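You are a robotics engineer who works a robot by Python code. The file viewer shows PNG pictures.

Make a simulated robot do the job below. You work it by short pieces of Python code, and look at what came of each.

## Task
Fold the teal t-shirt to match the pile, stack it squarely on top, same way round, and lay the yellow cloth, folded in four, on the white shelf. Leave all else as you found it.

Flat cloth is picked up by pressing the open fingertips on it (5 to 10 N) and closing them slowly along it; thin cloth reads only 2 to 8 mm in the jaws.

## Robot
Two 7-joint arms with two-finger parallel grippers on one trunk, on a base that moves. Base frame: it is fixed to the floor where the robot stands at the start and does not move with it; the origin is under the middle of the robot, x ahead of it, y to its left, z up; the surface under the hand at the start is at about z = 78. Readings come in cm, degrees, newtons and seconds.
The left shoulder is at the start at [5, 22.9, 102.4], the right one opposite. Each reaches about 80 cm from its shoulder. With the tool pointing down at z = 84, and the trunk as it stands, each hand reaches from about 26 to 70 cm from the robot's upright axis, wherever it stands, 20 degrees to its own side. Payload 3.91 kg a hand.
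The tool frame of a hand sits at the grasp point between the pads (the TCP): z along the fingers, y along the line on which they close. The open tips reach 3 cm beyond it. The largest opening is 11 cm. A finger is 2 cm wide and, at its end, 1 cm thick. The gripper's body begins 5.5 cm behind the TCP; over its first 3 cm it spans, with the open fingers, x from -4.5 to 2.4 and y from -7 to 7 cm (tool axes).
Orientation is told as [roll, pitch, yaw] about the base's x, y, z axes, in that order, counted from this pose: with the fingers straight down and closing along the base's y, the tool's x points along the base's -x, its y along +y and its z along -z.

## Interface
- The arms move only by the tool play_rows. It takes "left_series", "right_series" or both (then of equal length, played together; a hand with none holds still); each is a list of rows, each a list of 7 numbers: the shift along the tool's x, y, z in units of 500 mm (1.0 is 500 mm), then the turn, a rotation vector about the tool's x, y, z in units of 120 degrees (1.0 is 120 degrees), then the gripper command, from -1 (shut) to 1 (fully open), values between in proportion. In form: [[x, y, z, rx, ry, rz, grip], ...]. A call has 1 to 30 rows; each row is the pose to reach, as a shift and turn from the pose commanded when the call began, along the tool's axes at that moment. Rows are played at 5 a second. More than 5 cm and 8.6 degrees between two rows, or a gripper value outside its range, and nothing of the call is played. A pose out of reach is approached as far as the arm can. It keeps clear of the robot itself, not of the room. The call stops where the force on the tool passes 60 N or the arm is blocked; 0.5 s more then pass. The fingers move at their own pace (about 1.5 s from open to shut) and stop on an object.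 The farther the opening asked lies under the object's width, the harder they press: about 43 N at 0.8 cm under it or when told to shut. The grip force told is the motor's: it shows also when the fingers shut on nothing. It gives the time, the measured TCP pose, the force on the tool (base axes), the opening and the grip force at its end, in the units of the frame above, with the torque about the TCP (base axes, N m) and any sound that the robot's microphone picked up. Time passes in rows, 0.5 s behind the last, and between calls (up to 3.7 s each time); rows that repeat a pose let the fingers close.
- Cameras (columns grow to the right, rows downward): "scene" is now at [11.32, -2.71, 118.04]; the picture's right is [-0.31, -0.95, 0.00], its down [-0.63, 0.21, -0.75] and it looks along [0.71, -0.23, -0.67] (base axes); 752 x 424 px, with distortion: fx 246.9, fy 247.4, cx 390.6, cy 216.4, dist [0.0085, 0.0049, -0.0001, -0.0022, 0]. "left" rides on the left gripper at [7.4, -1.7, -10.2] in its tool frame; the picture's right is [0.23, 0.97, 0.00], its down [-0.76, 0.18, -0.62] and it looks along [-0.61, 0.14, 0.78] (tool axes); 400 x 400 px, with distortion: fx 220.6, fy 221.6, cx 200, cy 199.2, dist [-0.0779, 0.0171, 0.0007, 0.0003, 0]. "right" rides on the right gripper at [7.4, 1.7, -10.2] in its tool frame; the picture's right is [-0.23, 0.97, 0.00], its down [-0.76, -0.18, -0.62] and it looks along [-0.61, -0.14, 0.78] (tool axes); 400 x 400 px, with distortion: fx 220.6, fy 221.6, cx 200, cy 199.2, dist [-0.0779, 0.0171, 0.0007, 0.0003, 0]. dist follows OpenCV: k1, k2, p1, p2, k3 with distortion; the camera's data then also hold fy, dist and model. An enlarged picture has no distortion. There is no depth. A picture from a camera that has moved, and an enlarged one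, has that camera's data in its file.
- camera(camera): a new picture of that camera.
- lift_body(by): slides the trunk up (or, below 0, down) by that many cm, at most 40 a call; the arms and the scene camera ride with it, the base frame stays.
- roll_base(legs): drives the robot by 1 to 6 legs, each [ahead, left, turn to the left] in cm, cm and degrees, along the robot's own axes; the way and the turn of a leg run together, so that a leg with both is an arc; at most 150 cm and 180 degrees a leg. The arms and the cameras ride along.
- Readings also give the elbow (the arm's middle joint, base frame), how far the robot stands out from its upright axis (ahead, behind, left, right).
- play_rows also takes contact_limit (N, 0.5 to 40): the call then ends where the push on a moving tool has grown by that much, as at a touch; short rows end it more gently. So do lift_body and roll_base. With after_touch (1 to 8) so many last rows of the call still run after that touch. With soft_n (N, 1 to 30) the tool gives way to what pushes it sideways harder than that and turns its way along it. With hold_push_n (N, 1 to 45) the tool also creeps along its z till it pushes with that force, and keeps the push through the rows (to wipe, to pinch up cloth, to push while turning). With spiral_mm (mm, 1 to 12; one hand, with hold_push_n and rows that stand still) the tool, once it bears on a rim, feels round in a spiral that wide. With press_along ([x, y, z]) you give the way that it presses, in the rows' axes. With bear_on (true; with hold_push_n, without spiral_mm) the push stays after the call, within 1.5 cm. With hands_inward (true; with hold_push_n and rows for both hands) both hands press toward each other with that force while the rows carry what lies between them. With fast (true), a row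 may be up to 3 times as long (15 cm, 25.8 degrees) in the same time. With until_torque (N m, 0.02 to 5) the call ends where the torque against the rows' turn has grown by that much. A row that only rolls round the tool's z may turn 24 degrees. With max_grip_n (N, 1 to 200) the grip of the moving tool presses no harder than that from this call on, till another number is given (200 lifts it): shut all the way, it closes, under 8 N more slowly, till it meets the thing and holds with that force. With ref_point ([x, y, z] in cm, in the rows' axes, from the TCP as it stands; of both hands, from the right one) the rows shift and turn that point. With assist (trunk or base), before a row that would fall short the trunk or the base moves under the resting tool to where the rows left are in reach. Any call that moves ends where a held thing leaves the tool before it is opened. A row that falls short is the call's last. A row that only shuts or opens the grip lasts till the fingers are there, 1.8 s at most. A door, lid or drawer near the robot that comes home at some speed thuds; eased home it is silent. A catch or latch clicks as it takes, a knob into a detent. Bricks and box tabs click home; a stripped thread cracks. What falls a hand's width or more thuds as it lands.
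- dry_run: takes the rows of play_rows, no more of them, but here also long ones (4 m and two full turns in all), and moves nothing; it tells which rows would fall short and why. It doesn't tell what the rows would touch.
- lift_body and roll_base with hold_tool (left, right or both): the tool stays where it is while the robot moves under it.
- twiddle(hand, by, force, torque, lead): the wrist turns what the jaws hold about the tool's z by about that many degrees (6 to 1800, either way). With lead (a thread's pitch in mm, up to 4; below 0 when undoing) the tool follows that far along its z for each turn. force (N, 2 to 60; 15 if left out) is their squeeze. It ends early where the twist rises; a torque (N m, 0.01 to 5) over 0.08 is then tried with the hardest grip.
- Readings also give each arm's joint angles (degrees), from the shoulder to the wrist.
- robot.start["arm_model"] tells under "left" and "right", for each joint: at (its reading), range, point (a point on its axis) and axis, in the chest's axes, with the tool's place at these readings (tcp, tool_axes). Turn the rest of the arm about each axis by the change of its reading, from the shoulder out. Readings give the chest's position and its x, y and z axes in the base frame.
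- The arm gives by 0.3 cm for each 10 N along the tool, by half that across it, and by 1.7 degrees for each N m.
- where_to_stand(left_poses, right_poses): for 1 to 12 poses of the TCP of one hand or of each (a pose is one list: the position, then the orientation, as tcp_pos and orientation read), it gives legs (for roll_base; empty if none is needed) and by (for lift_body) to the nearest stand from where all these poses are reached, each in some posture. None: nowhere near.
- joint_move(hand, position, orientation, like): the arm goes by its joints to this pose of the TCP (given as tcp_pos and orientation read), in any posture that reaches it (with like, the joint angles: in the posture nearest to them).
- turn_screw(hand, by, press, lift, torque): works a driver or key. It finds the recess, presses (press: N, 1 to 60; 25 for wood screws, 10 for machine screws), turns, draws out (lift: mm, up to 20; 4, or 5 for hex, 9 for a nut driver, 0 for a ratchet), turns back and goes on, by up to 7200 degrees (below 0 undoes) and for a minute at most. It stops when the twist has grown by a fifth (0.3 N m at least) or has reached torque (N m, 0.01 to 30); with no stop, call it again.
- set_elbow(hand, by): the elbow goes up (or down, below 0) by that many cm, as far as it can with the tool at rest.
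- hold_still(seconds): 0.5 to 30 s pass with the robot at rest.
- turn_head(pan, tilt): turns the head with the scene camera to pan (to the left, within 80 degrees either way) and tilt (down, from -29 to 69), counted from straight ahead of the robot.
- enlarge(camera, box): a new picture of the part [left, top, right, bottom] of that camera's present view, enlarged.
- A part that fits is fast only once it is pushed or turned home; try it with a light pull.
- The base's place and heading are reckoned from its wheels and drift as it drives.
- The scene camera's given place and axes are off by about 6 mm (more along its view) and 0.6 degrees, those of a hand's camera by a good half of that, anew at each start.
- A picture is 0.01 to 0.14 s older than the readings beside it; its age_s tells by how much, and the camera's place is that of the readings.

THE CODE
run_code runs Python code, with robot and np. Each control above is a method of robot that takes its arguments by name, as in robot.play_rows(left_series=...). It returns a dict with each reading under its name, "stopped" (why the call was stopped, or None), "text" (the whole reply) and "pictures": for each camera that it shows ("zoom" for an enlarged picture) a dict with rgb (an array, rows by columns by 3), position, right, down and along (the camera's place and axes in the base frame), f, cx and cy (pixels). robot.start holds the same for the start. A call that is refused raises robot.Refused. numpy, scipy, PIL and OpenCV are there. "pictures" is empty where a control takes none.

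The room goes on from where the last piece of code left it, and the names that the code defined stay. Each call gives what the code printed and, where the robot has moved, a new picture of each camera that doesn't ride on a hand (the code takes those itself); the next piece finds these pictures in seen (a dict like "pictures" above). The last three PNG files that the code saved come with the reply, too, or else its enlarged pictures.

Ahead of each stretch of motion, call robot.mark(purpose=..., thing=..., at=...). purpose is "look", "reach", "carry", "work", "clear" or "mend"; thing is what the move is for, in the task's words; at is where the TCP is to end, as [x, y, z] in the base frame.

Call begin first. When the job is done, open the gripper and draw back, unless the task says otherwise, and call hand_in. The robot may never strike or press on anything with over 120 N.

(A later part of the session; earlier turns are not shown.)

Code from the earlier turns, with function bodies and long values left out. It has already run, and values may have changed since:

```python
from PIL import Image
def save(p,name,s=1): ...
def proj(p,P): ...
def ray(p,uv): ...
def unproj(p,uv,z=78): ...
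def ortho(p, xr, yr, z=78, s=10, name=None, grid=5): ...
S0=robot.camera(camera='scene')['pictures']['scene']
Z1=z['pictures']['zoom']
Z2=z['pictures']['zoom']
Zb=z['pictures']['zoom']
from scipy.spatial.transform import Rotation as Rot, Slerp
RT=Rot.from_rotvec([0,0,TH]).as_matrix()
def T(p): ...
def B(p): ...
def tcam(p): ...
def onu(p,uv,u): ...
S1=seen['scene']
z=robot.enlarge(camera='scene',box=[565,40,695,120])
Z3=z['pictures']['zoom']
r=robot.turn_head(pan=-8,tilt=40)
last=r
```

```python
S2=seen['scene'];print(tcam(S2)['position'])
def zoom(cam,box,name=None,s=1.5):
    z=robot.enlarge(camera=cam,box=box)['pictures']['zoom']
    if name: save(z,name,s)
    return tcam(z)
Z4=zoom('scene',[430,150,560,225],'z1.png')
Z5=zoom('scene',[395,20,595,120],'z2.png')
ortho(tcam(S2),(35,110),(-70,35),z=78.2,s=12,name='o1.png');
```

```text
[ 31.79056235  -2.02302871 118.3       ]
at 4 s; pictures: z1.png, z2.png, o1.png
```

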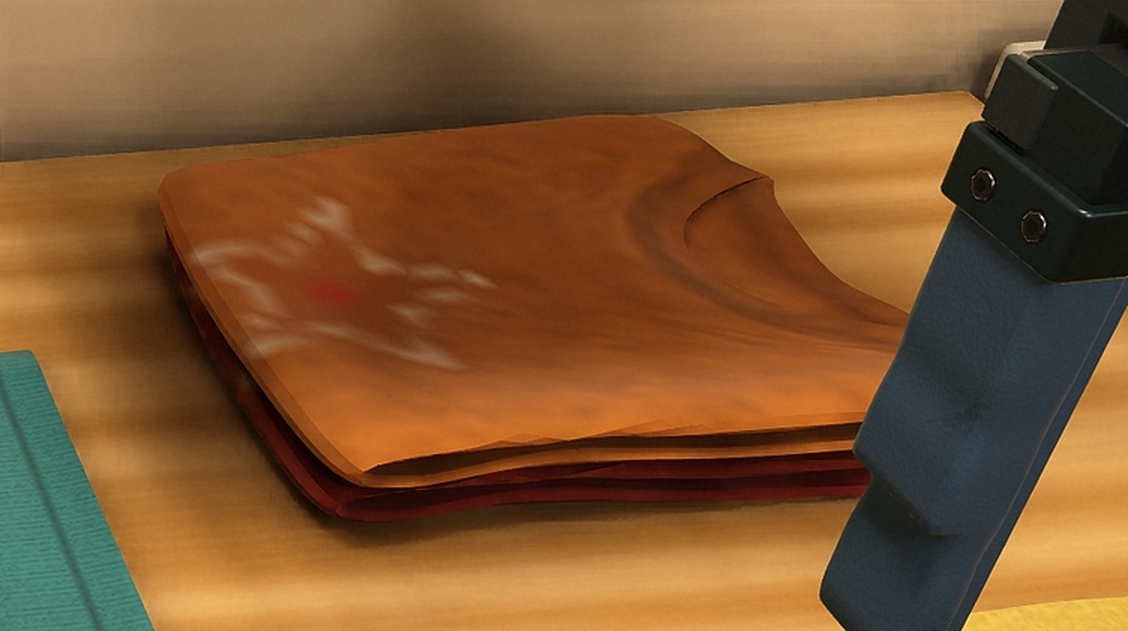

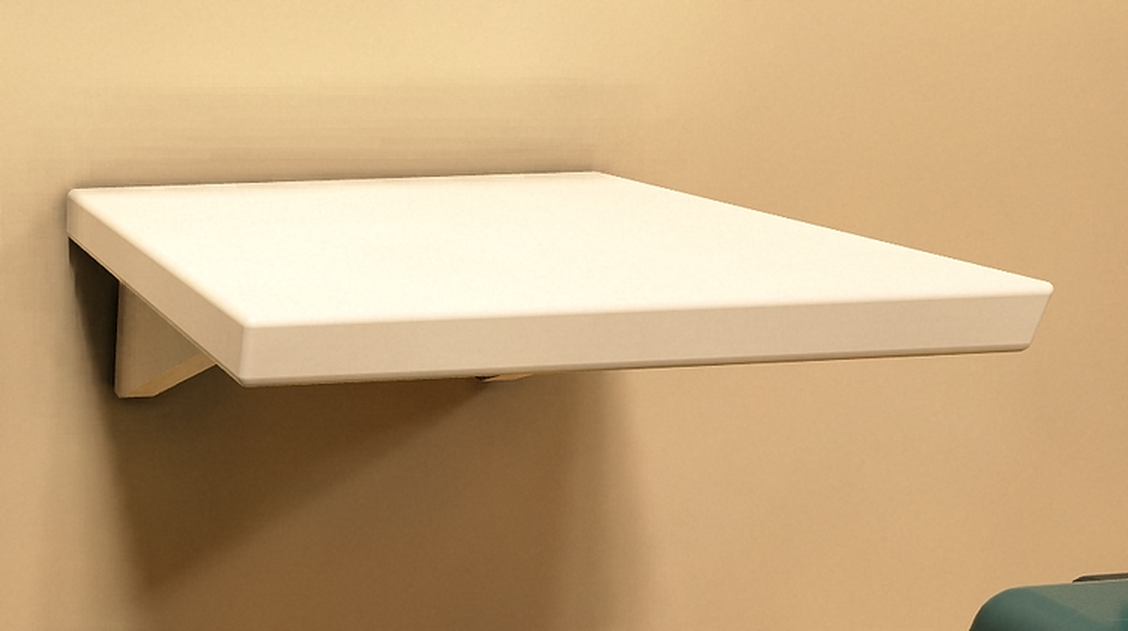

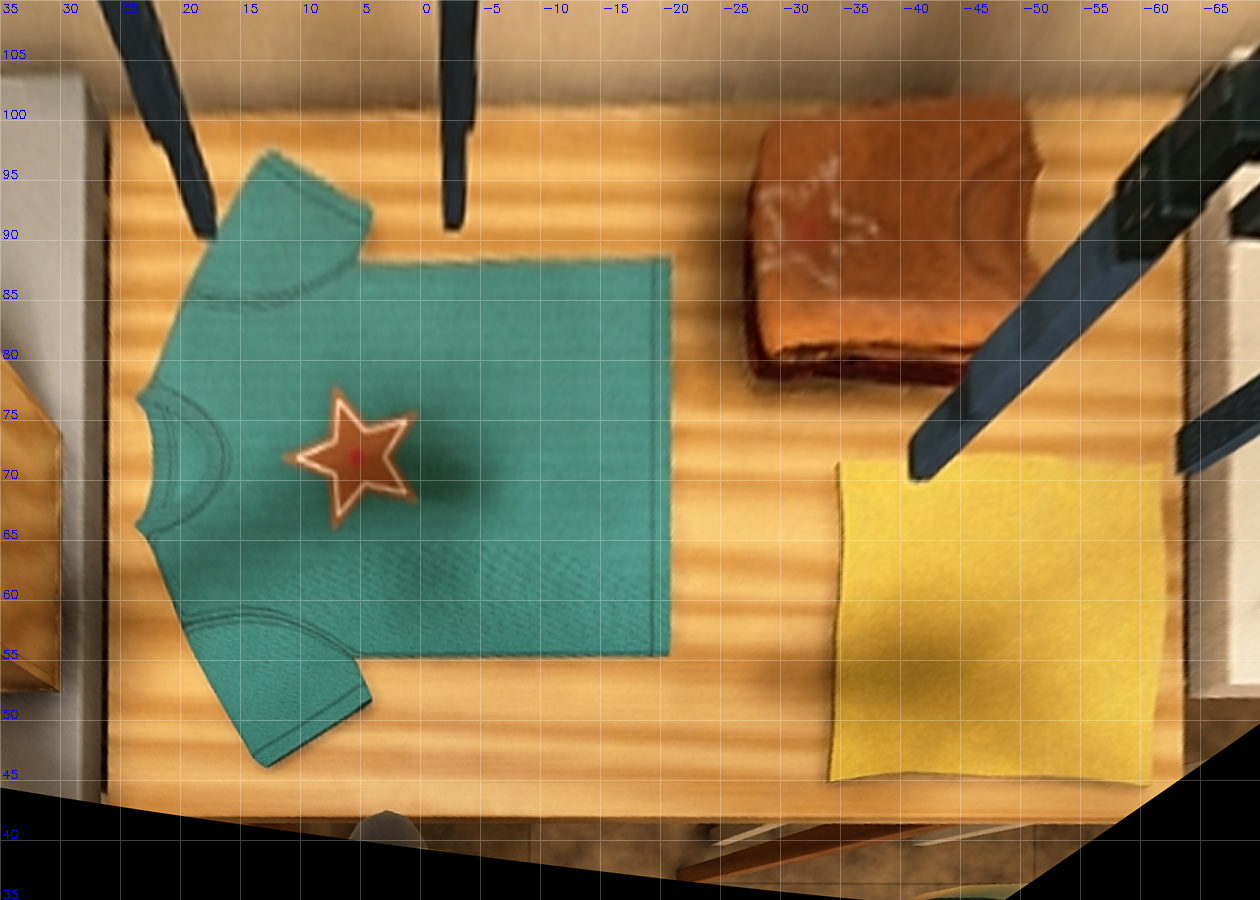

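```python
def tri(obs):
    A=np.zeros((3,3));b=np.zeros(3);L=[]
    for p,uv in obs:
        d=ray(p,uv)[0];d/=np.linalg.norm(d);M=np.eye(3)-np.outer(d,d);A+=M;b+=M@p['position'];L.append((M,p['position']))
    X=np.linalg.solve(A,b)
    return X.round(2),[round(float(np.linalg.norm(M@(X-c))),2) for M,c in L]
s=lambda *a:np.array(a)/1.5
print('shelf FL top',tri([(tcam(Z2),s(292,232)),(Z5,s(246,325))]))
print('shelf FL bot',tri([(tcam(Z2),s(287,280)),(Z5,s(243,387))]))
print('shelf BL top',tri([(tcam(Z2),s(172,151)),(Z5,s(70,190))]))
print('shelf BR top',tri([(tcam(Z2),s(622,140)),(Z5,s(598,172))]))
print('bracket',tri([(tcam(Z2),s(203,329)),(Z5,s(117,396))]))
for h in (110.5,111,111.5): print(h,unproj(Z5,np.array([s(246,325),s(1052,284),s(70,190),s(598,172)]),h).round(1).tolist())
print('pile dot',tri([(tcam(Z1),s(332,273)),(tcam(Z3),s(310,233)),(Z4,s(331,293))]))
print('pile neck far',tri([(tcam(Z3),s(884,229)),(Z4,s(772,179))]))
print('pile near-left',tri([(tcam(Z1),s(342,401)),(tcam(Z3),s(268,380)),(Z4,s(366,470))]))
print('teal dot',tri([(tcam(Zb),np.array([397,343])/2),(tcam(S2),[335.5,243.5])]))
for h in (81,81.5,82): print(h,unproj(Z4,np.array([s(366,470),s(162,185),s(650,116),s(772,179),s(860,420),s(331,293)]),h).round(1).tolist())

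AM=robot.start['arm_model']
R0m=np.diag([-1.,1,-1])
def ori2R(o): return Rot.from_euler('xyz',o,degrees=True).as_matrix()@R0m
def R2ori(R): return Rot.from_matrix(R@R0m).as_euler('xyz',degrees=True)
def fk(h,q,pts=False):
    m=AM[h];R=np.eye(3);t=np.zeros(3);P=[]
    for i in range(7):
        a=np.array(m['axis'][i]);a=a/np.linalg.norm(a);p=np.array(m['point'][i])
        P.append(R@p+t)
        Ri=Rot.from_rotvec(a*np.radians(q[i]-m['at'][i])).as_matrix()
        t=t+R@(p-Ri@p);R=R@Ri
    tcp=R@np.array(m['tcp'])+t;Rt=R@np.array(m['tool_axes']).T
    return (tcp,Rt,np.array(P)) if pts else (tcp,Rt)
from scipy.optimize import least_squares
def chest(r): return np.array(r['chest position']),np.array(r['chest axes']).T
print(last['chest axes'])
for h in('left','right'):
    p,R=fk(h,last[h+'_joint angles']);c,A=chest(last);print(c+A@p,c+A.T@p,last[h+'_tcp_pos'])
```

```text
shelf FL top (array([ 77.78, -16.09, 110.09]), [0.21, 0.21])
shelf FL bot (array([ 76.36, -15.78, 108.73]), [0.21, 0.21])
shelf BL top (array([105.46, -15.81, 110.5 ]), [0.28, 0.28])
shelf BR top (array([109.59, -42.35, 110.51]), [0.15, 0.15])
bracket (array([102.81, -17.94, 102.73]), [0.3, 0.3])
110.5 [[74.9, -15.0, 110.5], [78.0, -41.8, 110.5], [104.7, -15.4, 110.5], [108.3, -41.6, 110.5]]
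111 [[72.1, -14.2, 111.0], [75.0, -39.3, 111.0], [100.1, -14.6, 111.0], [103.4, -39.1, 111.0]]
111.5 [[69.3, -13.4, 111.5], [72.0, -36.7, 111.5], [95.4, -13.7, 111.5], [98.5, -36.6, 111.5]]
pile dot (array([ 84.67, -29.66,  82.26]), [0.27, 0.25, 0.33])
pile neck far (array([ 89.25, -46.85,  82.6 ]), [0.27, 0.27])
pile near-left (array([ 75.88, -27.38,  82.11]), [0.27, 0.23, 0.27])
teal dot (array([69.58,  4.83, 79.8 ]), [0.26, 0.26])
81 [[77.2, -27.8, 81.0], [93.9, -26.8, 81.0], [96.6, -46.4, 81.0], [91.6, -48.4, 81.0], [77.7, -43.6, 81.0], [86.5, -30.2, 81.0]]
81.5 [[76.6, -27.5, 81.5], [93.1, -26.5, 81.5], [95.7, -45.8, 81.5], [90.8, -47.8, 81.5], [77.1, -43.0, 81.5], [85.7, -29.9, 81.5]]
82 [[76.0, -27.2, 82.0], [92.3, -26.2, 82.0], [94.8, -45.2, 82.0], [90.0, -47.2, 82.0], [76.5, -42.5, 82.0], [85.0, -29.5, 82.0]]
[[0.9681, -0.2505, 0.0], [0.2505, 0.9681, 0.0], [0.0, 0.0, 1.0]]
[ 66.57168315 -14.41933836  98.4091717 ] [64.58679204  9.67028879 98.4091717 ] [66.52, -14.43, 98.37]
[ 44.749658   -42.98897165  99.0783721 ] [ 59.36076461 -25.89814336  99.0783721 ] [44.73, -42.97, 99.05]
at 4 s; pictures: none, as the robot has not moved
```

```python
Z6=zoom('scene',[60,90,300,370],'z1.png',2)
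save(S0,'s0.png',2);save(S1,'s1.png',2)
```

```text
at 4 s; pictures: z1.png, s0.png, s1.png
```

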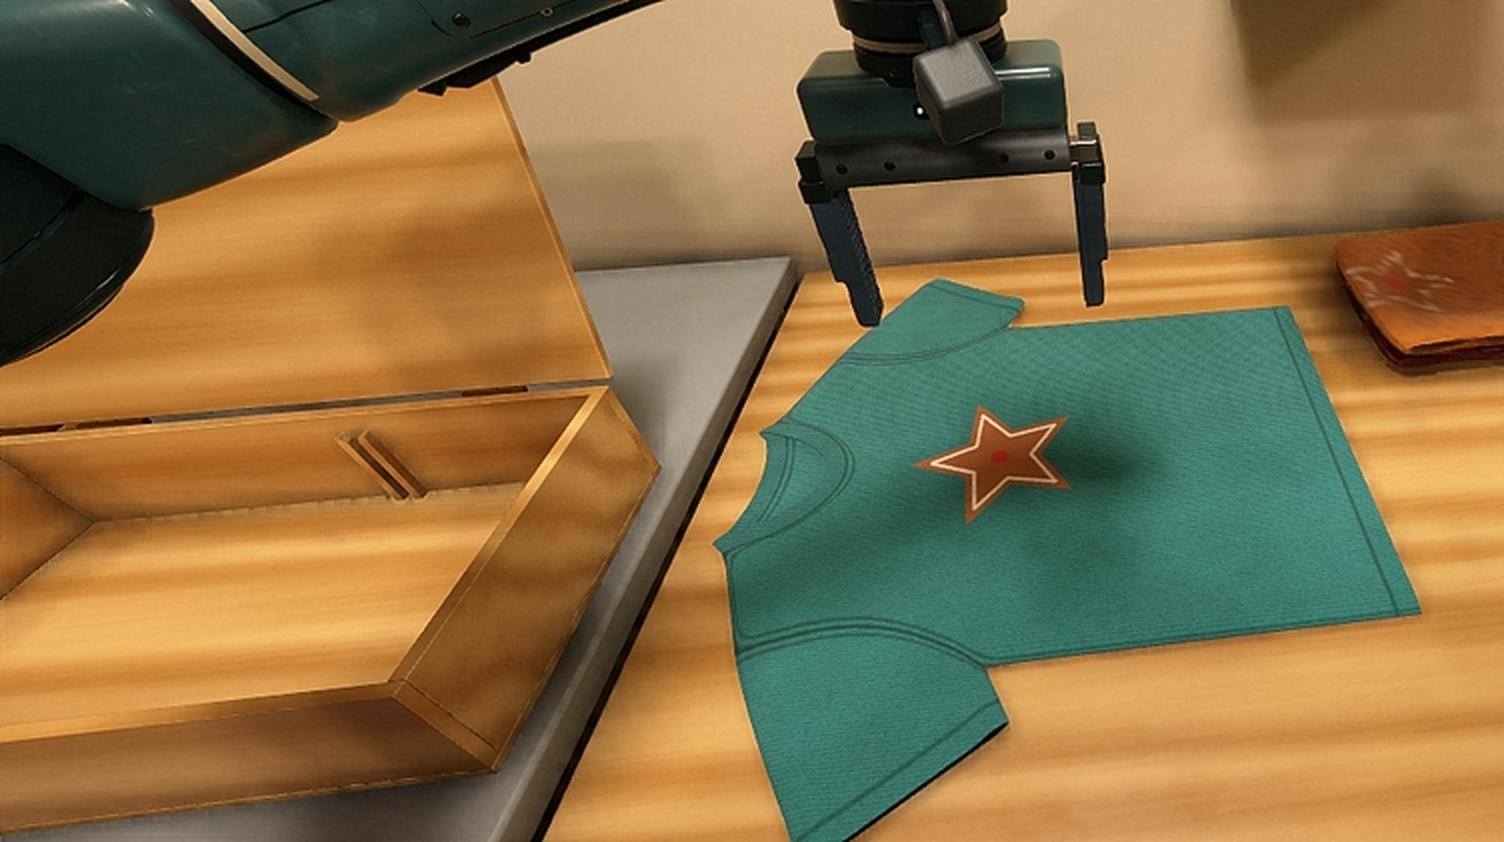

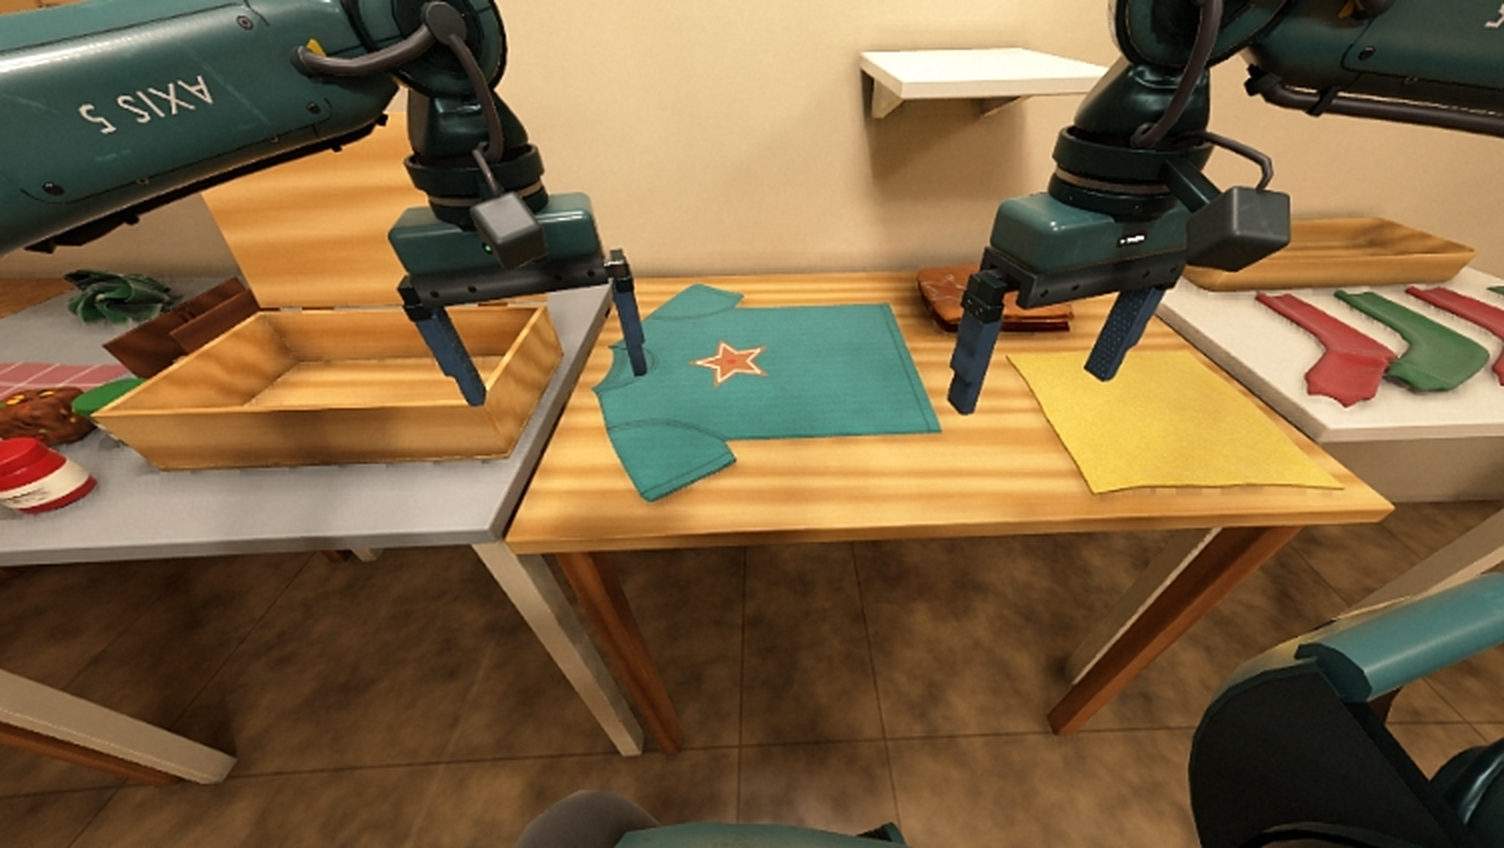

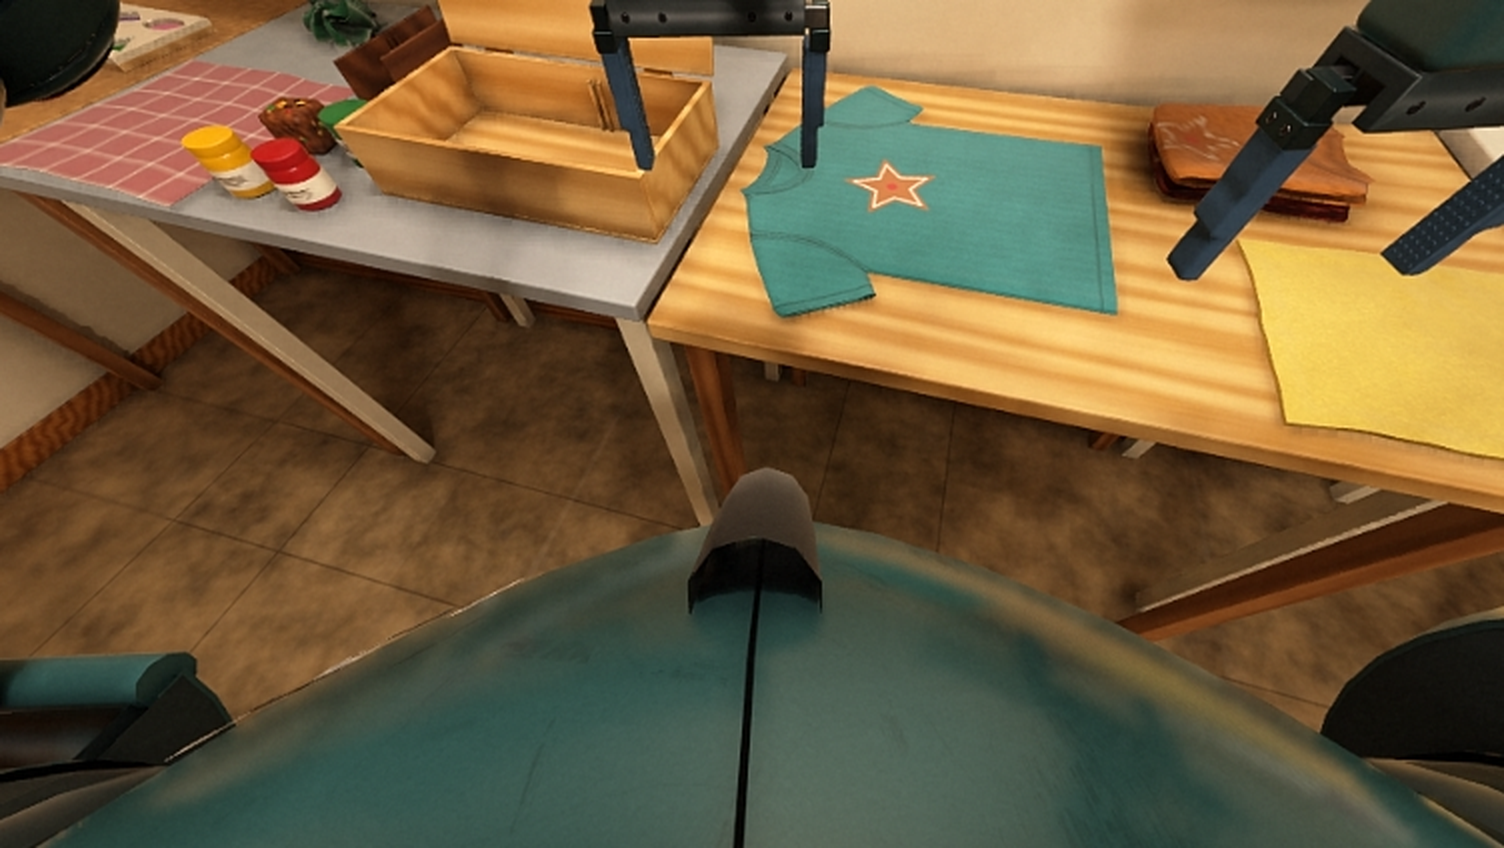

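```python
h2=lambda *a:np.array(a)/2
print('box BR top',tri([(tcam(S0),h2(545,306)),(Z6,h2(608,386)),(tcam(S1),h2(711,81))]))
print('box BR bot',tri([(tcam(S0),h2(562,354)),(Z6,h2(660,467)),(tcam(S1),h2(717,148))]))
print('box FR bot',tri([(tcam(S0),h2(506,458)),(Z6,h2(497,771)),(tcam(S1),h2(655,241))]))
print('box FR top',tri([(Z6,h2(393,696)),(tcam(S1),h2(639,180))]))
r_=ray(Z6,h2(497,78))[0];print('lid edge',Z6['position']+r_*(29-Z6['position'][1])/r_[1])
print('lid left',tri([(tcam(S0),h2(260,306)),(tcam(S1),h2(452,43))]))

def Rtool(yaw=0,tu=0,tv=0):
    # table frame: first yaw, then tilt about u (tu>0: fingers point to +v), then about v (tv>0: fingers point away +u)
    return Rot.from_euler('y',-tv,degrees=True).as_matrix()@Rot.from_euler('x',tu,degrees=True).as_matrix()@Rot.from_euler('z',yaw,degrees=True).as_matrix()@R0m
def pose(h,r=None):
    r=r or last
    return T(r[h+'_tcp_pos']),RT.T@ori2R(r[h+'_orientation'])
G={'left':11.0,'right':11.0}
g2c=lambda o:float(np.clip(o/5.5-1,-1,1))
from scipy.interpolate import PchipInterpolator,CubicSpline
def dense(h,wps,start=None,N=400):
    p0,Ra=start or pose(h)
    P=[p0]+[np.array(w[0],float) for w in wps];Rs=[Ra]+[w[1] for w in wps];gs=[G[h]]+[w[2] for w in wps]
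    return np.array(P),Rot.from_matrix(np.array(Rs)),np.array(gs,float)
def plan(L=None,R=None,step=3.5,ang=7,n=None,ease=True,start={}):
    D={h:dense(h,w,start.get(h)) for h,w in(('left',L),('right',R)) if w}
    m=len(next(iter(D.values()))[0])
    seg=np.zeros(m-1)
    for P,Rs,gs in D.values():
        seg=np.maximum(seg,np.maximum(np.linalg.norm(np.diff(P,axis=0),axis=1)/step,np.degrees((Rs[:-1].inv()*Rs[1:]).magnitude())/ang))
        seg=np.maximum(seg,np.abs(np.diff(gs))/1.6)
    seg=np.maximum(seg,0.3);t=np.r_[0,np.cumsum(seg)]
    n0=n or int(np.ceil(t[-1]+(2 if ease else 0)))
    for n in range(n0,200):
        w=np.ones(n)
        if ease and n>3: w[0]=0.5;w[-1]=0.35;w[-2]=0.75
        ts=np.minimum(np.cumsum(w)/w.sum()*t[-1],t[-1])
        out={};ok=True
        for h,(P,Rs,gs) in D.items():
            pp=PchipInterpolator(t,P)(ts);rr=Slerp(t,Rs)(ts);gg=np.interp(ts,t,gs)
            out[h]=[(pp[i],rr[i].as_matrix(),gg[i]) for i in range(n)]
            if np.linalg.norm(np.diff(np.vstack([P[0],pp]),axis=0),axis=1).max()>4.8: ok=False
            if n>1 and np.degrees((rr[:-1].inv()*rr[1:]).magnitude()).max()>8.3: ok=False
        if ok: break
    return out
def rows(h,seq,start=None):
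    p0,Ra=start or pose(h)
    return [[*map(float,(Ra.T@(p-p0))/50),*map(float,np.degrees(Rot.from_matrix(Ra.T@R).as_rotvec())/120),g2c(g)] for p,R,g in seq]
def show(r=None):
    r=r or last
    print('t',r['t'],'stopped',r['stopped'])
    for h in('left','right'):
        p,R=pose(h,r);print(h,'p',p.round(2),'z',R[:,2].round(2),'y',R[:,1].round(2),'F',T(r[h+'_ft_force']).round(1),'open',r[h+'_opening'],'gf',r[h+'_gripper_force'],'elb',T(r[h+'_elbow']).round(0),'q',r[h+'_joint angles'])
    print('chest',T(r['chest position']).round(1),r['robot x, y, heading'])
    ex=[l for l in r['text'].split('\n') if not any(l.startswith(k) for k in('left_','right_','t:','trunk tr','robot x','stands','chest','head'))]
    if ex: print(ex)
def play(pl,**kw):
    global last
    n=len(next(iter(pl.values())))
    k=int(np.ceil(n/30));idx=np.linspace(0,n,k+1).round().astype(int)
    for a,b in zip(idx[:-1],idx[1:]):
        last=robot.play_rows(**{h+'_series':rows(h,sq[a:b]) for h,sq in pl.items()},**kw)
        for h,sq in pl.items(): G[h]=sq[b-1][2]
        if last['stopped']: break
    show();return last
def dry(pl,every=1):
    sq={h:(s_[::-1][::every][::-1]) for h,s_ in pl.items()}
    r=robot.dry_run(**{h+'_series':rows(h,s_) for h,s_ in sq.items()});print(r['text']);return r
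def ik(h,p,R,base,q0,zc=102.44,hd=0.8):
    A=Rot.from_euler('z',hd,degrees=True).as_matrix();c=np.array([base[0],base[1],zc])
    pl=A.T@(np.array(p)-c);Rl=A.T@R;rg=np.array(AM[h]['range'])
    def f(q):
        a,b=fk(h,q);return np.r_[a-pl,20*Rot.from_matrix(Rl.T@b).as_rotvec(),0.002*(q-q0)]
    s_=least_squares(f,np.clip(q0,rg[:,0]+2.1,rg[:,1]-2.1),bounds=(rg[:,0]+2,rg[:,1]-2))
    P=fk(h,s_.x,True)[2]
    return s_.x,np.linalg.norm(s_.fun[:6]),c+A@P[3],c+A@P[5]
show()
pl=plan(L=[([63.5,16,90],Rtool(75),6),([62.7,19.3,83],Rtool(90),5)],R=[([61.5,-20,90],Rtool(-75),6),([62.7,-18.3,83],Rtool(-90),5)])
print(len(pl['left']));dry(pl);
```

```text
box BR top (array([71.39, 28.07, 87.82]), [0.23, 0.03, 0.23])
box BR bot (array([71.95, 28.41, 79.99]), [0.14, 0.03, 0.16])
box FR bot (array([51.31, 28.42, 80.29]), [0.19, 0.16, 0.32])
box FR top (array([51.49, 28.68, 87.41]), [0.03, 0.03])
lid edge [ 78.03254154  29.         104.53196999]
lid left (array([76.73, 67.69, 85.54]), [0.16, 0.16])
t 4.2 stopped None
left p [67.97  3.63 98.37] z [ 0.01 -0.   -1.  ] y [-0.01  1.   -0.  ] F [-0.1 -0.2  0.1] open 11.0 gf 0.1 elb [ 54.  29. 111.] q [105.7, 16.7, -84.9, 80.3, -76.9, 101.4, -114.4]
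right p [ 54.48 -29.64  99.05] z [ 0.  0. -1.] y [-0.02  1.    0.  ] F [ 0.  -0.1  0.5] open 11.0 gf 0.0 elb [ 34. -52. 113.] q [144.9, 66.9, -121.0, 120.8, -62.7, 97.7, -130.4]
chest [ 20.   -1.  102.5] [19.35, -6.19, -14.5]
16
every row is in reach
at 4 s; pictures: scene
```

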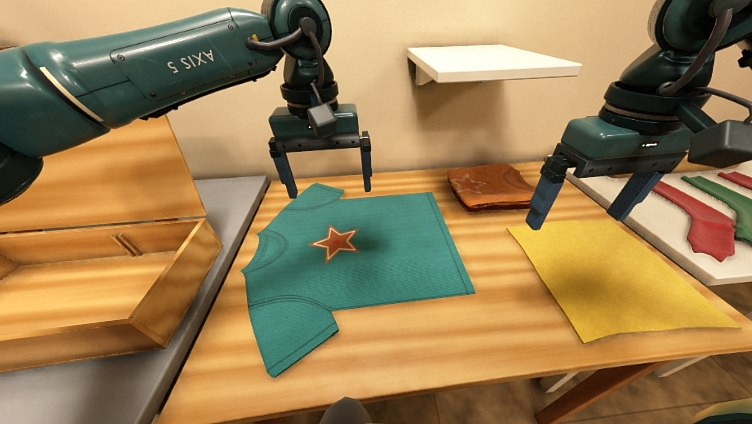

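```python
qL=np.array(last['left_joint angles']);qR=np.array(last['right_joint angles'])
for h,q0,sg in(('left',qL,1),('right',qR,-1)):
    q=q0.copy()
    for p,R in [([62.7,19*sg,81.3],Rtool(90*sg)),([55,19*sg,100],Rtool(90*sg,-10*sg,0)),([46,18*sg,114],Rtool(90*sg,0,0)),([46,18*sg,114],Rtool(90*sg,-20*sg,0)),([46,18*sg,114],Rtool(90*sg,0,20)),([60,18*sg,100],Rtool(90*sg,0,0)),([79.5 if sg>0 else 70.5,16.5 if sg>0 else -20,82],Rtool(90*sg-14,0,-15))]:
        q,e,el,wr=ik(h,p,R,(20,-1),q);print(h,p,q.round(0),round(e,2),el.round(0),wr.round(0))
full=plan(L=[([63.5,16,90],Rtool(75),6),([62.7,19.3,82],Rtool(90),5),([58,19,97],Rtool(90,-8),0),([46,17,114],Rtool(90,-20),0),([55,16.5,104],Rtool(80,-10),0),([79.5,16.5,82],Rtool(76,0,-10),0)],
 R=[([61.5,-20,90],Rtool(-75),6),([62.7,-18.3,82],Rtool(-90),5),([58,-18.6,97],Rtool(-90,8),0),([46,-20.5,114],Rtool(-90,20),0),([46,-20,104],Rtool(-100,15),0),([70.5,-20,82],Rtool(-104,15,0),0)])
print(len(full['left']));dry(full,2);
```

```text
left [62.7, 19, 81.3] [ 90.  49. -94. 110. -91.  86. -29.] 0.0 [ 46.  44. 102.] [ 63.  19. 100.]
left [55, 19, 100] [108.  57. -79. 119. -63.  99. -23.] 0.0 [ 42.  47. 109.] [ 55.  22. 119.]
left [46, 18, 114] [141.  48. -85. 112. -39. 113. -14.] 0.0 [ 38.  44. 120.] [ 46.  18. 133.]
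left [46, 18, 114] [138.  59. -82. 114. -35. 101. -18.] 0.0 [ 36.  48. 116.] [ 46.  25. 132.]
left [46, 18, 114] [147.  52. -82. 122. -50. 107. -13.] 0.0 [ 36.  45. 120.] [ 40.  18. 132.]
left [60, 18, 100] [122.  46. -98. 108. -65.  97. -29.] 0.0 [ 44.  43. 114.] [ 60.  18. 119.]
left [79.5, 16.5, 82] [  92.    8. -105.   29.  -71.   98.  -84.] 0.01 [ 56.  25. 103.] [ 84.  17. 100.]
right [62.7, -19, 81.3] [ 119.   39. -131.  111.  -75.   63.  -28.] 0.0 [ 48. -42. 113.] [ 63. -19. 100.]
right [55, -19, 100] [ 141.   54. -116.  120.  -52.   82.  -30.] 0.0 [ 39. -48. 117.] [ 55. -22. 119.]
right [46, -18, 114] [ 159.   45. -106.  112.  -33.  104.  -22.] 0.0 [ 34. -44. 124.] [ 46. -18. 133.]
right [46, -18, 114] [ 157.   57. -105.  115.  -30.   93.  -23.] 0.0 [ 33. -49. 119.] [ 46. -25. 132.]
right [46, -18, 114] [ 166.   49. -104.  122.  -44.   97.  -18.] 0.0 [ 31. -46. 124.] [ 40. -18. 132.]
right [60, -18, 100] [ 138.   41. -118.  109.  -56.   86.  -32.] 0.0 [ 43. -43. 120.] [ 60. -18. 119.]
right [70.5, -20, 82] [ 109.   28. -126.   77.  -57.   81.  -39.] 0.0 [ 52. -37. 110.] [ 75. -20. 100.]
40
every row is in reach
at 4 s; pictures: scene
```

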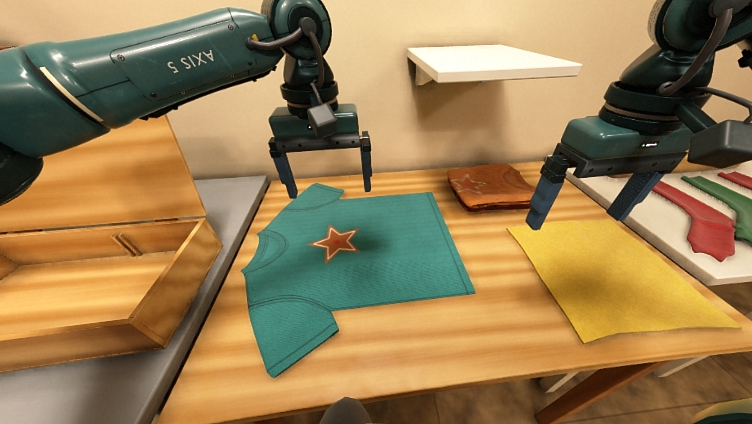

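```python
def mark(purpose,thing,p): robot.mark(purpose=purpose,thing=thing,at=B(p).round(1).tolist())
mark('reach','teal t-shirt',[62.7,19.3,83])
play(pl)
def cam(c,name=None,s=2):
    p=robot.camera(camera=c)['pictures'][c]
    if name: save(p,name,s)
    return tcam(p)
cl=cam('left','l.png');cr=cam('right','r.png')
a=ortho(cl,(50,76),(8,30),z=78.4,s=25);b=ortho(cr,(50,76),(-29,-7),z=78.4,s=25)
Image.fromarray(np.hstack([a,b])).save('o.png')
```

```text
t 7.8 stopped None
left p [62.72 19.34 82.94] z [ 0. -0. -1.] y [-1. -0. -0.] F [-0.1  0.1 -0.1] open 5.16 gf 0.0 elb [ 46.  44. 104.] q [96.1, 48.8, -98.3, 110.3, -87.5, 85.0, -29.6]
right p [ 62.66 -18.27  82.94] z [-0.  0. -1.] y [ 1. -0. -0.] F [-0.1 -0.2  0.2] open 5.14 gf 0.0 elb [ 48. -42. 113.] q [118.5, 39.7, -126.4, 111.1, -74.5, 66.9, -28.0]
chest [ 20.   -0.9 102.3] [19.35, -6.19, -14.5]
["left joints allow a turn about the tool's z of: [140.0, -200.0]", "right joints allow a turn about the tool's z of: [200.0, -140.0]"]
at 8 s; pictures: scene, l.png, r.png, o.png
```

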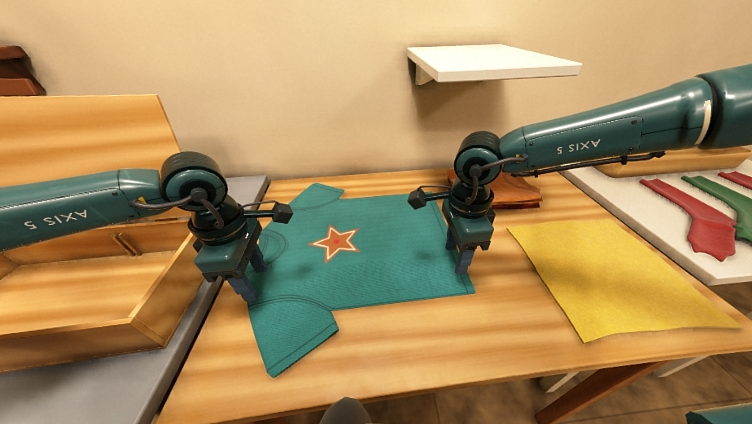

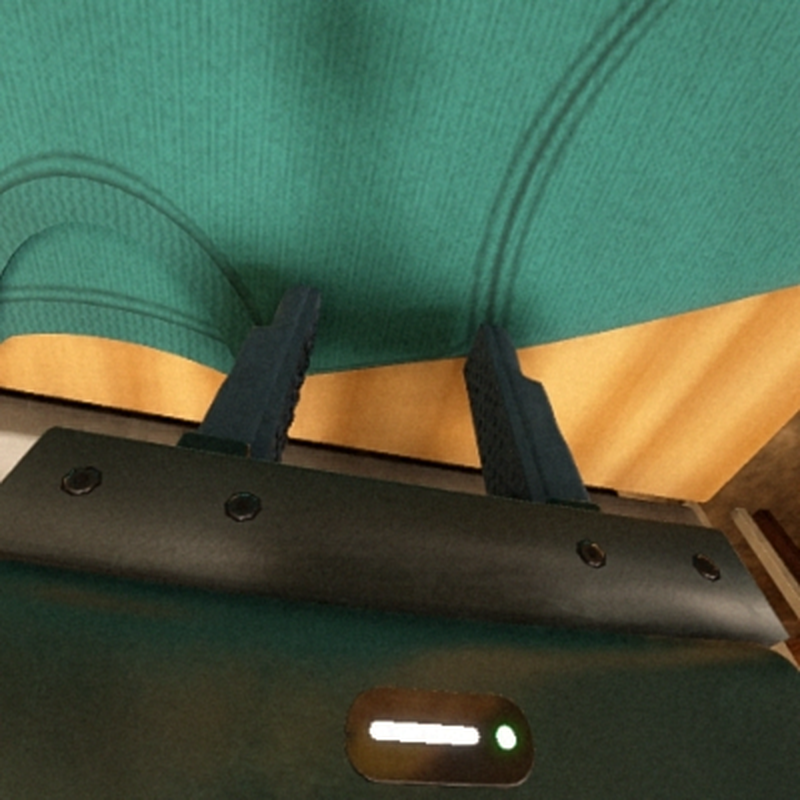

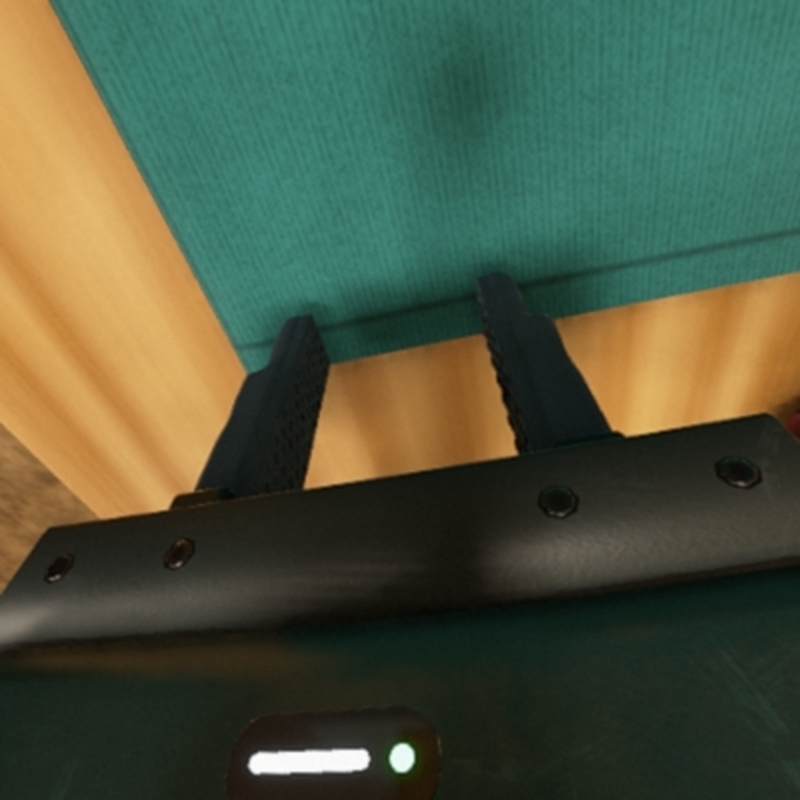

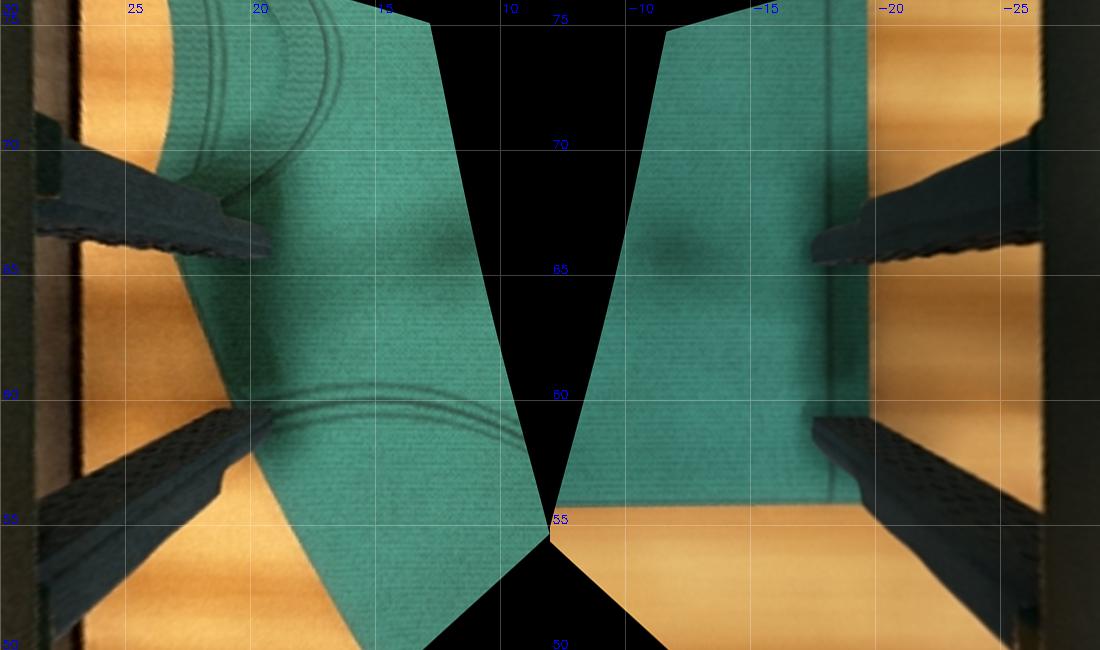

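```python
def pinch(targets,force=7,wait=8,close=11,**kw):
    pl={}
    for h,t in targets.items():
        p,R=pose(h);t=np.array(t,float) if t is not None else p
        if len(t)==2:t=np.r_[t,p[2]]
        g=G[h]
        pl[h]=[((p+t)/2,R,g)]+[(t,R,g)]*wait+[(t,R,g*(1-(i+1)/close)) for i in range(close)]+[(t,R,0)]*2
    return play(pl,hold_push_n=force,**kw)
mark('reach','teal t-shirt',[63.7,19.5,81.2])
pinch({'left':[63.7,19.5],'right':[63.3,-17.7]})
cl=cam('left','l.png');cr=cam('right','r.png')
```

```text
t 14.6 stopped None
left p [63.71 19.42 81.47] z [ 0.01 -0.   -1.  ] y [-1.   -0.   -0.01] F [ 1.2 -1.8  7.4] open 0.4 gf 43.0 elb [ 47.  44. 104.] q [94.1, 48.0, -98.7, 108.0, -89.3, 83.4, -30.9]
right p [ 63.35 -17.67  81.22] z [ 0.01  0.   -1.  ] y [ 1.   -0.    0.01] F [-0.   0.9  6. ] open 0.33 gf 43.7 elb [ 49. -41. 112.] q [115.6, 37.9, -126.5, 109.4, -76.5, 65.1, -27.2]
chest [ 19.9  -1.  102.3] [19.35, -6.19, -14.5]
["left joints allow a turn about the tool's z of: [140.0, -200.0]", "right joints allow a turn about the tool's z of: [200.0, -140.0]"]
at 15 s; pictures: scene, l.png, r.png
```

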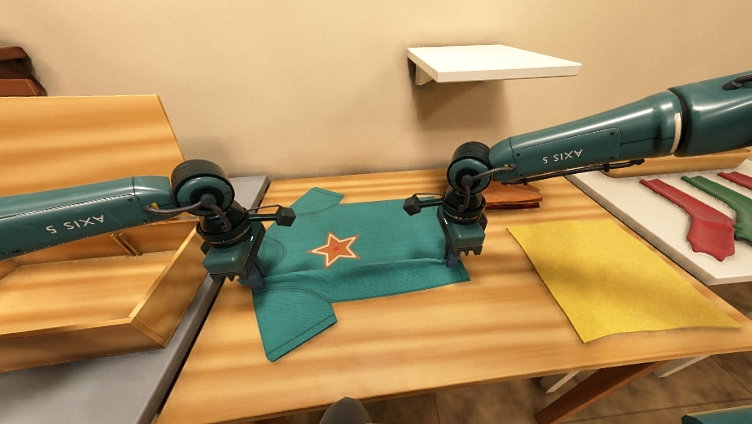

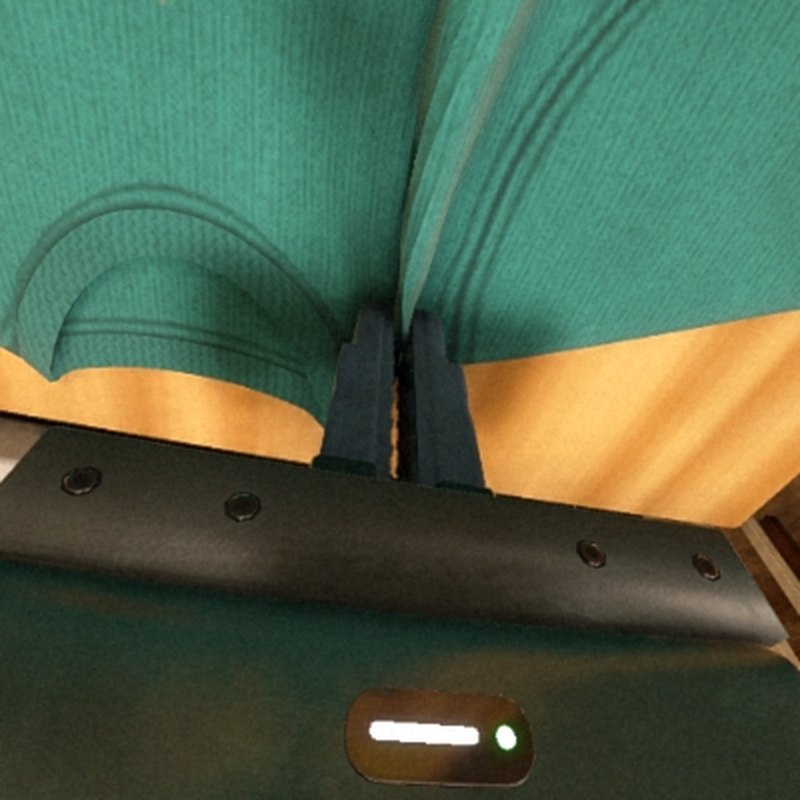

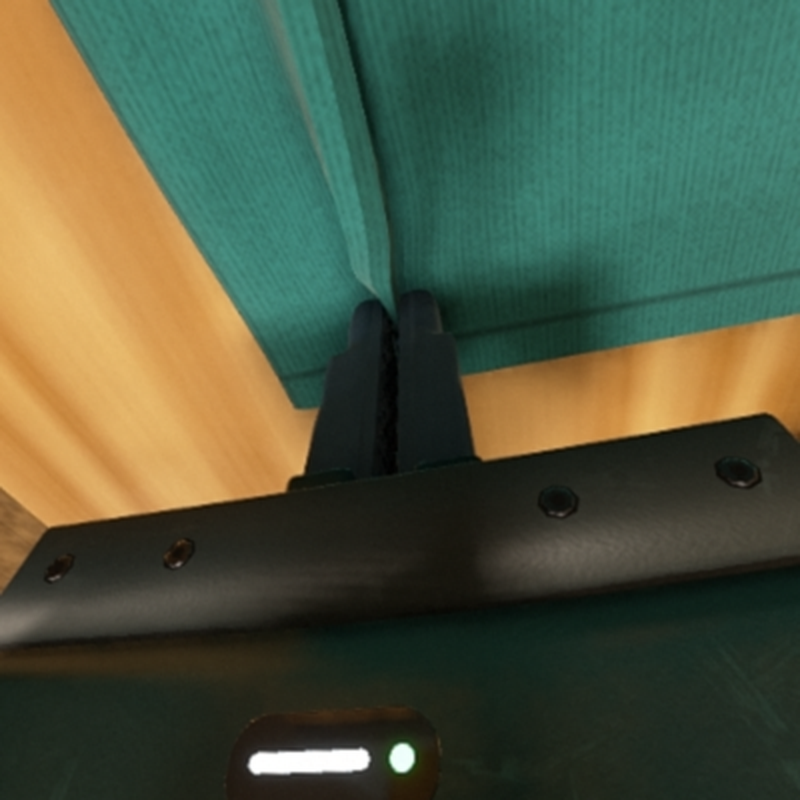

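```python
def W(tip,R,g=0): return (np.array(tip,float)-3*R[:,2],R,g)
def tip(h): p,R=pose(h);return p+3*R[:,2]
pl=plan(L=[W([63.3,19.3,84],Rtool(90)),W([57,18.5,98],Rtool(90,-3)),W([46.5,17.3,112],Rtool(90,-12,5))],
        R=[W([63,-17.9,84],Rtool(-90)),W([56.8,-18.7,98],Rtool(-90,3)),W([46.5,-19.8,112],Rtool(-90,12,5))],step=2.6)
d=robot.dry_run(left_series=rows('left',pl['left']),right_series=rows('right',pl['right']));print(d['text'])
if 'every row' in d['text']:
    mark('work','teal t-shirt',pl['left'][-1][0])
    play(pl)
    cl=cam('left','l.png');cr=cam('right','r.png')
```

```text
every row is in reach
t 18.4 stopped None
left p [ 46.39  17.85 114.68] z [ 0.08 -0.2  -0.98] y [-1.    0.   -0.08] F [-0.  -0.6 -0.4] open 0.4 gf 43.0 elb [ 39.  46. 116.] q [131.7, 53.0, -71.7, 113.3, -41.7, 109.0, -12.5]
right p [ 46.4  -20.42 114.68] z [ 0.08  0.21 -0.97] y [ 1.   -0.    0.08] F [-0.   0.4 -0.4] open 0.33 gf 42.7 elb [ 34. -49. 119.] q [154.5, 56.9, -98.5, 114.2, -36.0, 102.1, -22.2]
chest [ 20.   -1.  102.4] [19.35, -6.19, -14.5]
["left joints allow a turn about the tool's z of: [160.0, -200.0]", "right joints allow a turn about the tool's z of: [200.0, -160.0]"]
at 19 s; pictures: scene, l.png, r.png
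```

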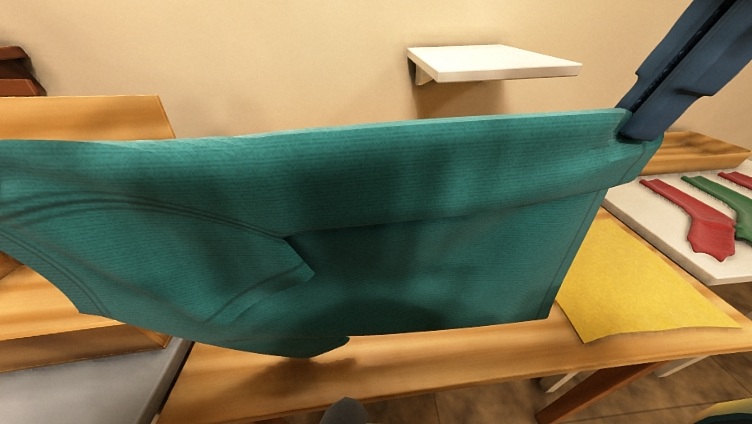

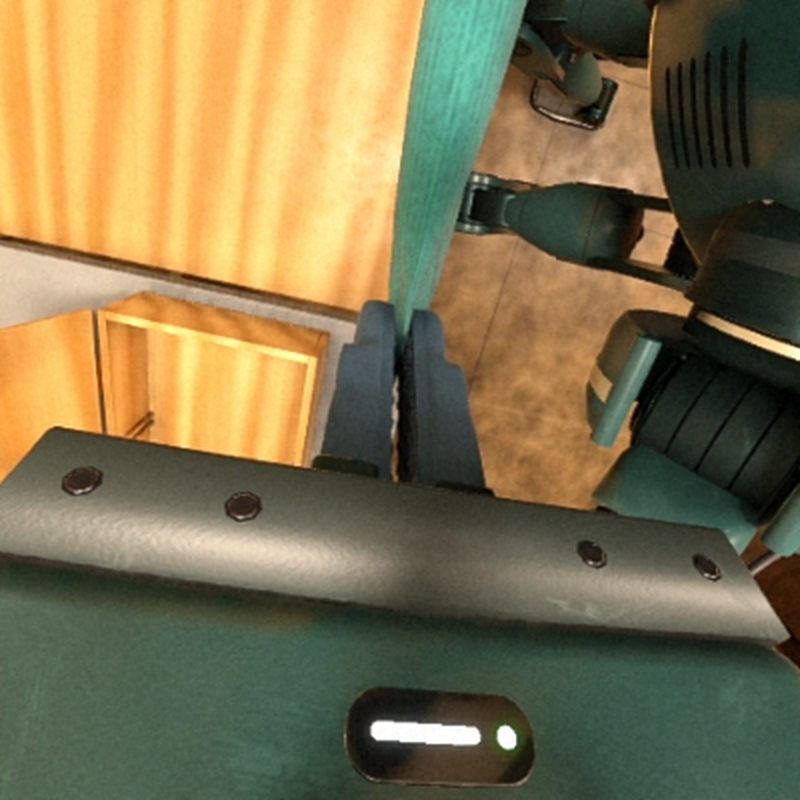

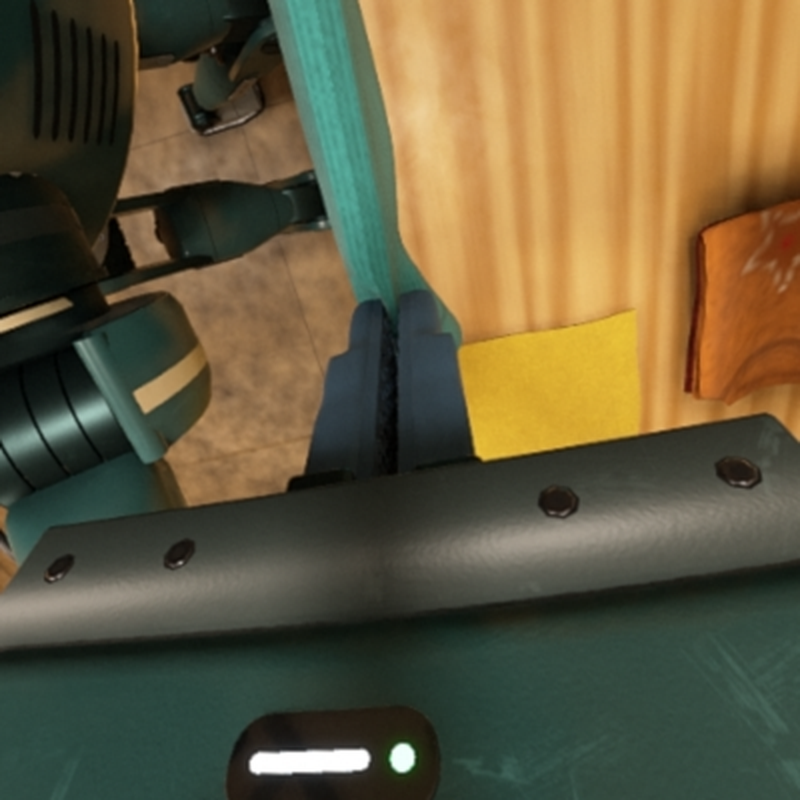

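```python
S=tcam(seen['scene'])
print(onu(S,[[312,358],[349,341],[548,318],[606,188],[288,236],[314,275],[240,337]],46.5).round(1))
print(unproj(S,[[312,358],[300,365]],78.2).round(1))
zoom('scene',[180,270,420,400],'z1.png');zoom('scene',[480,90,700,330],'z2.png');
```

```text
[[ 46.5   6.9  81.7]
 [ 46.5   1.5  85.3]
 [ 46.5 -26.4  84.6]
 [ 46.5 -21.7 106.9]
 [ 46.5   4.2 104.6]
 [ 46.5   3.2  99.5]
 [ 46.5  13.2  89.9]]
[[47.9  7.8 78.2]
 [47.2  9.4 78.2]]
at 21 s; pictures: z1.png, z2.png
```

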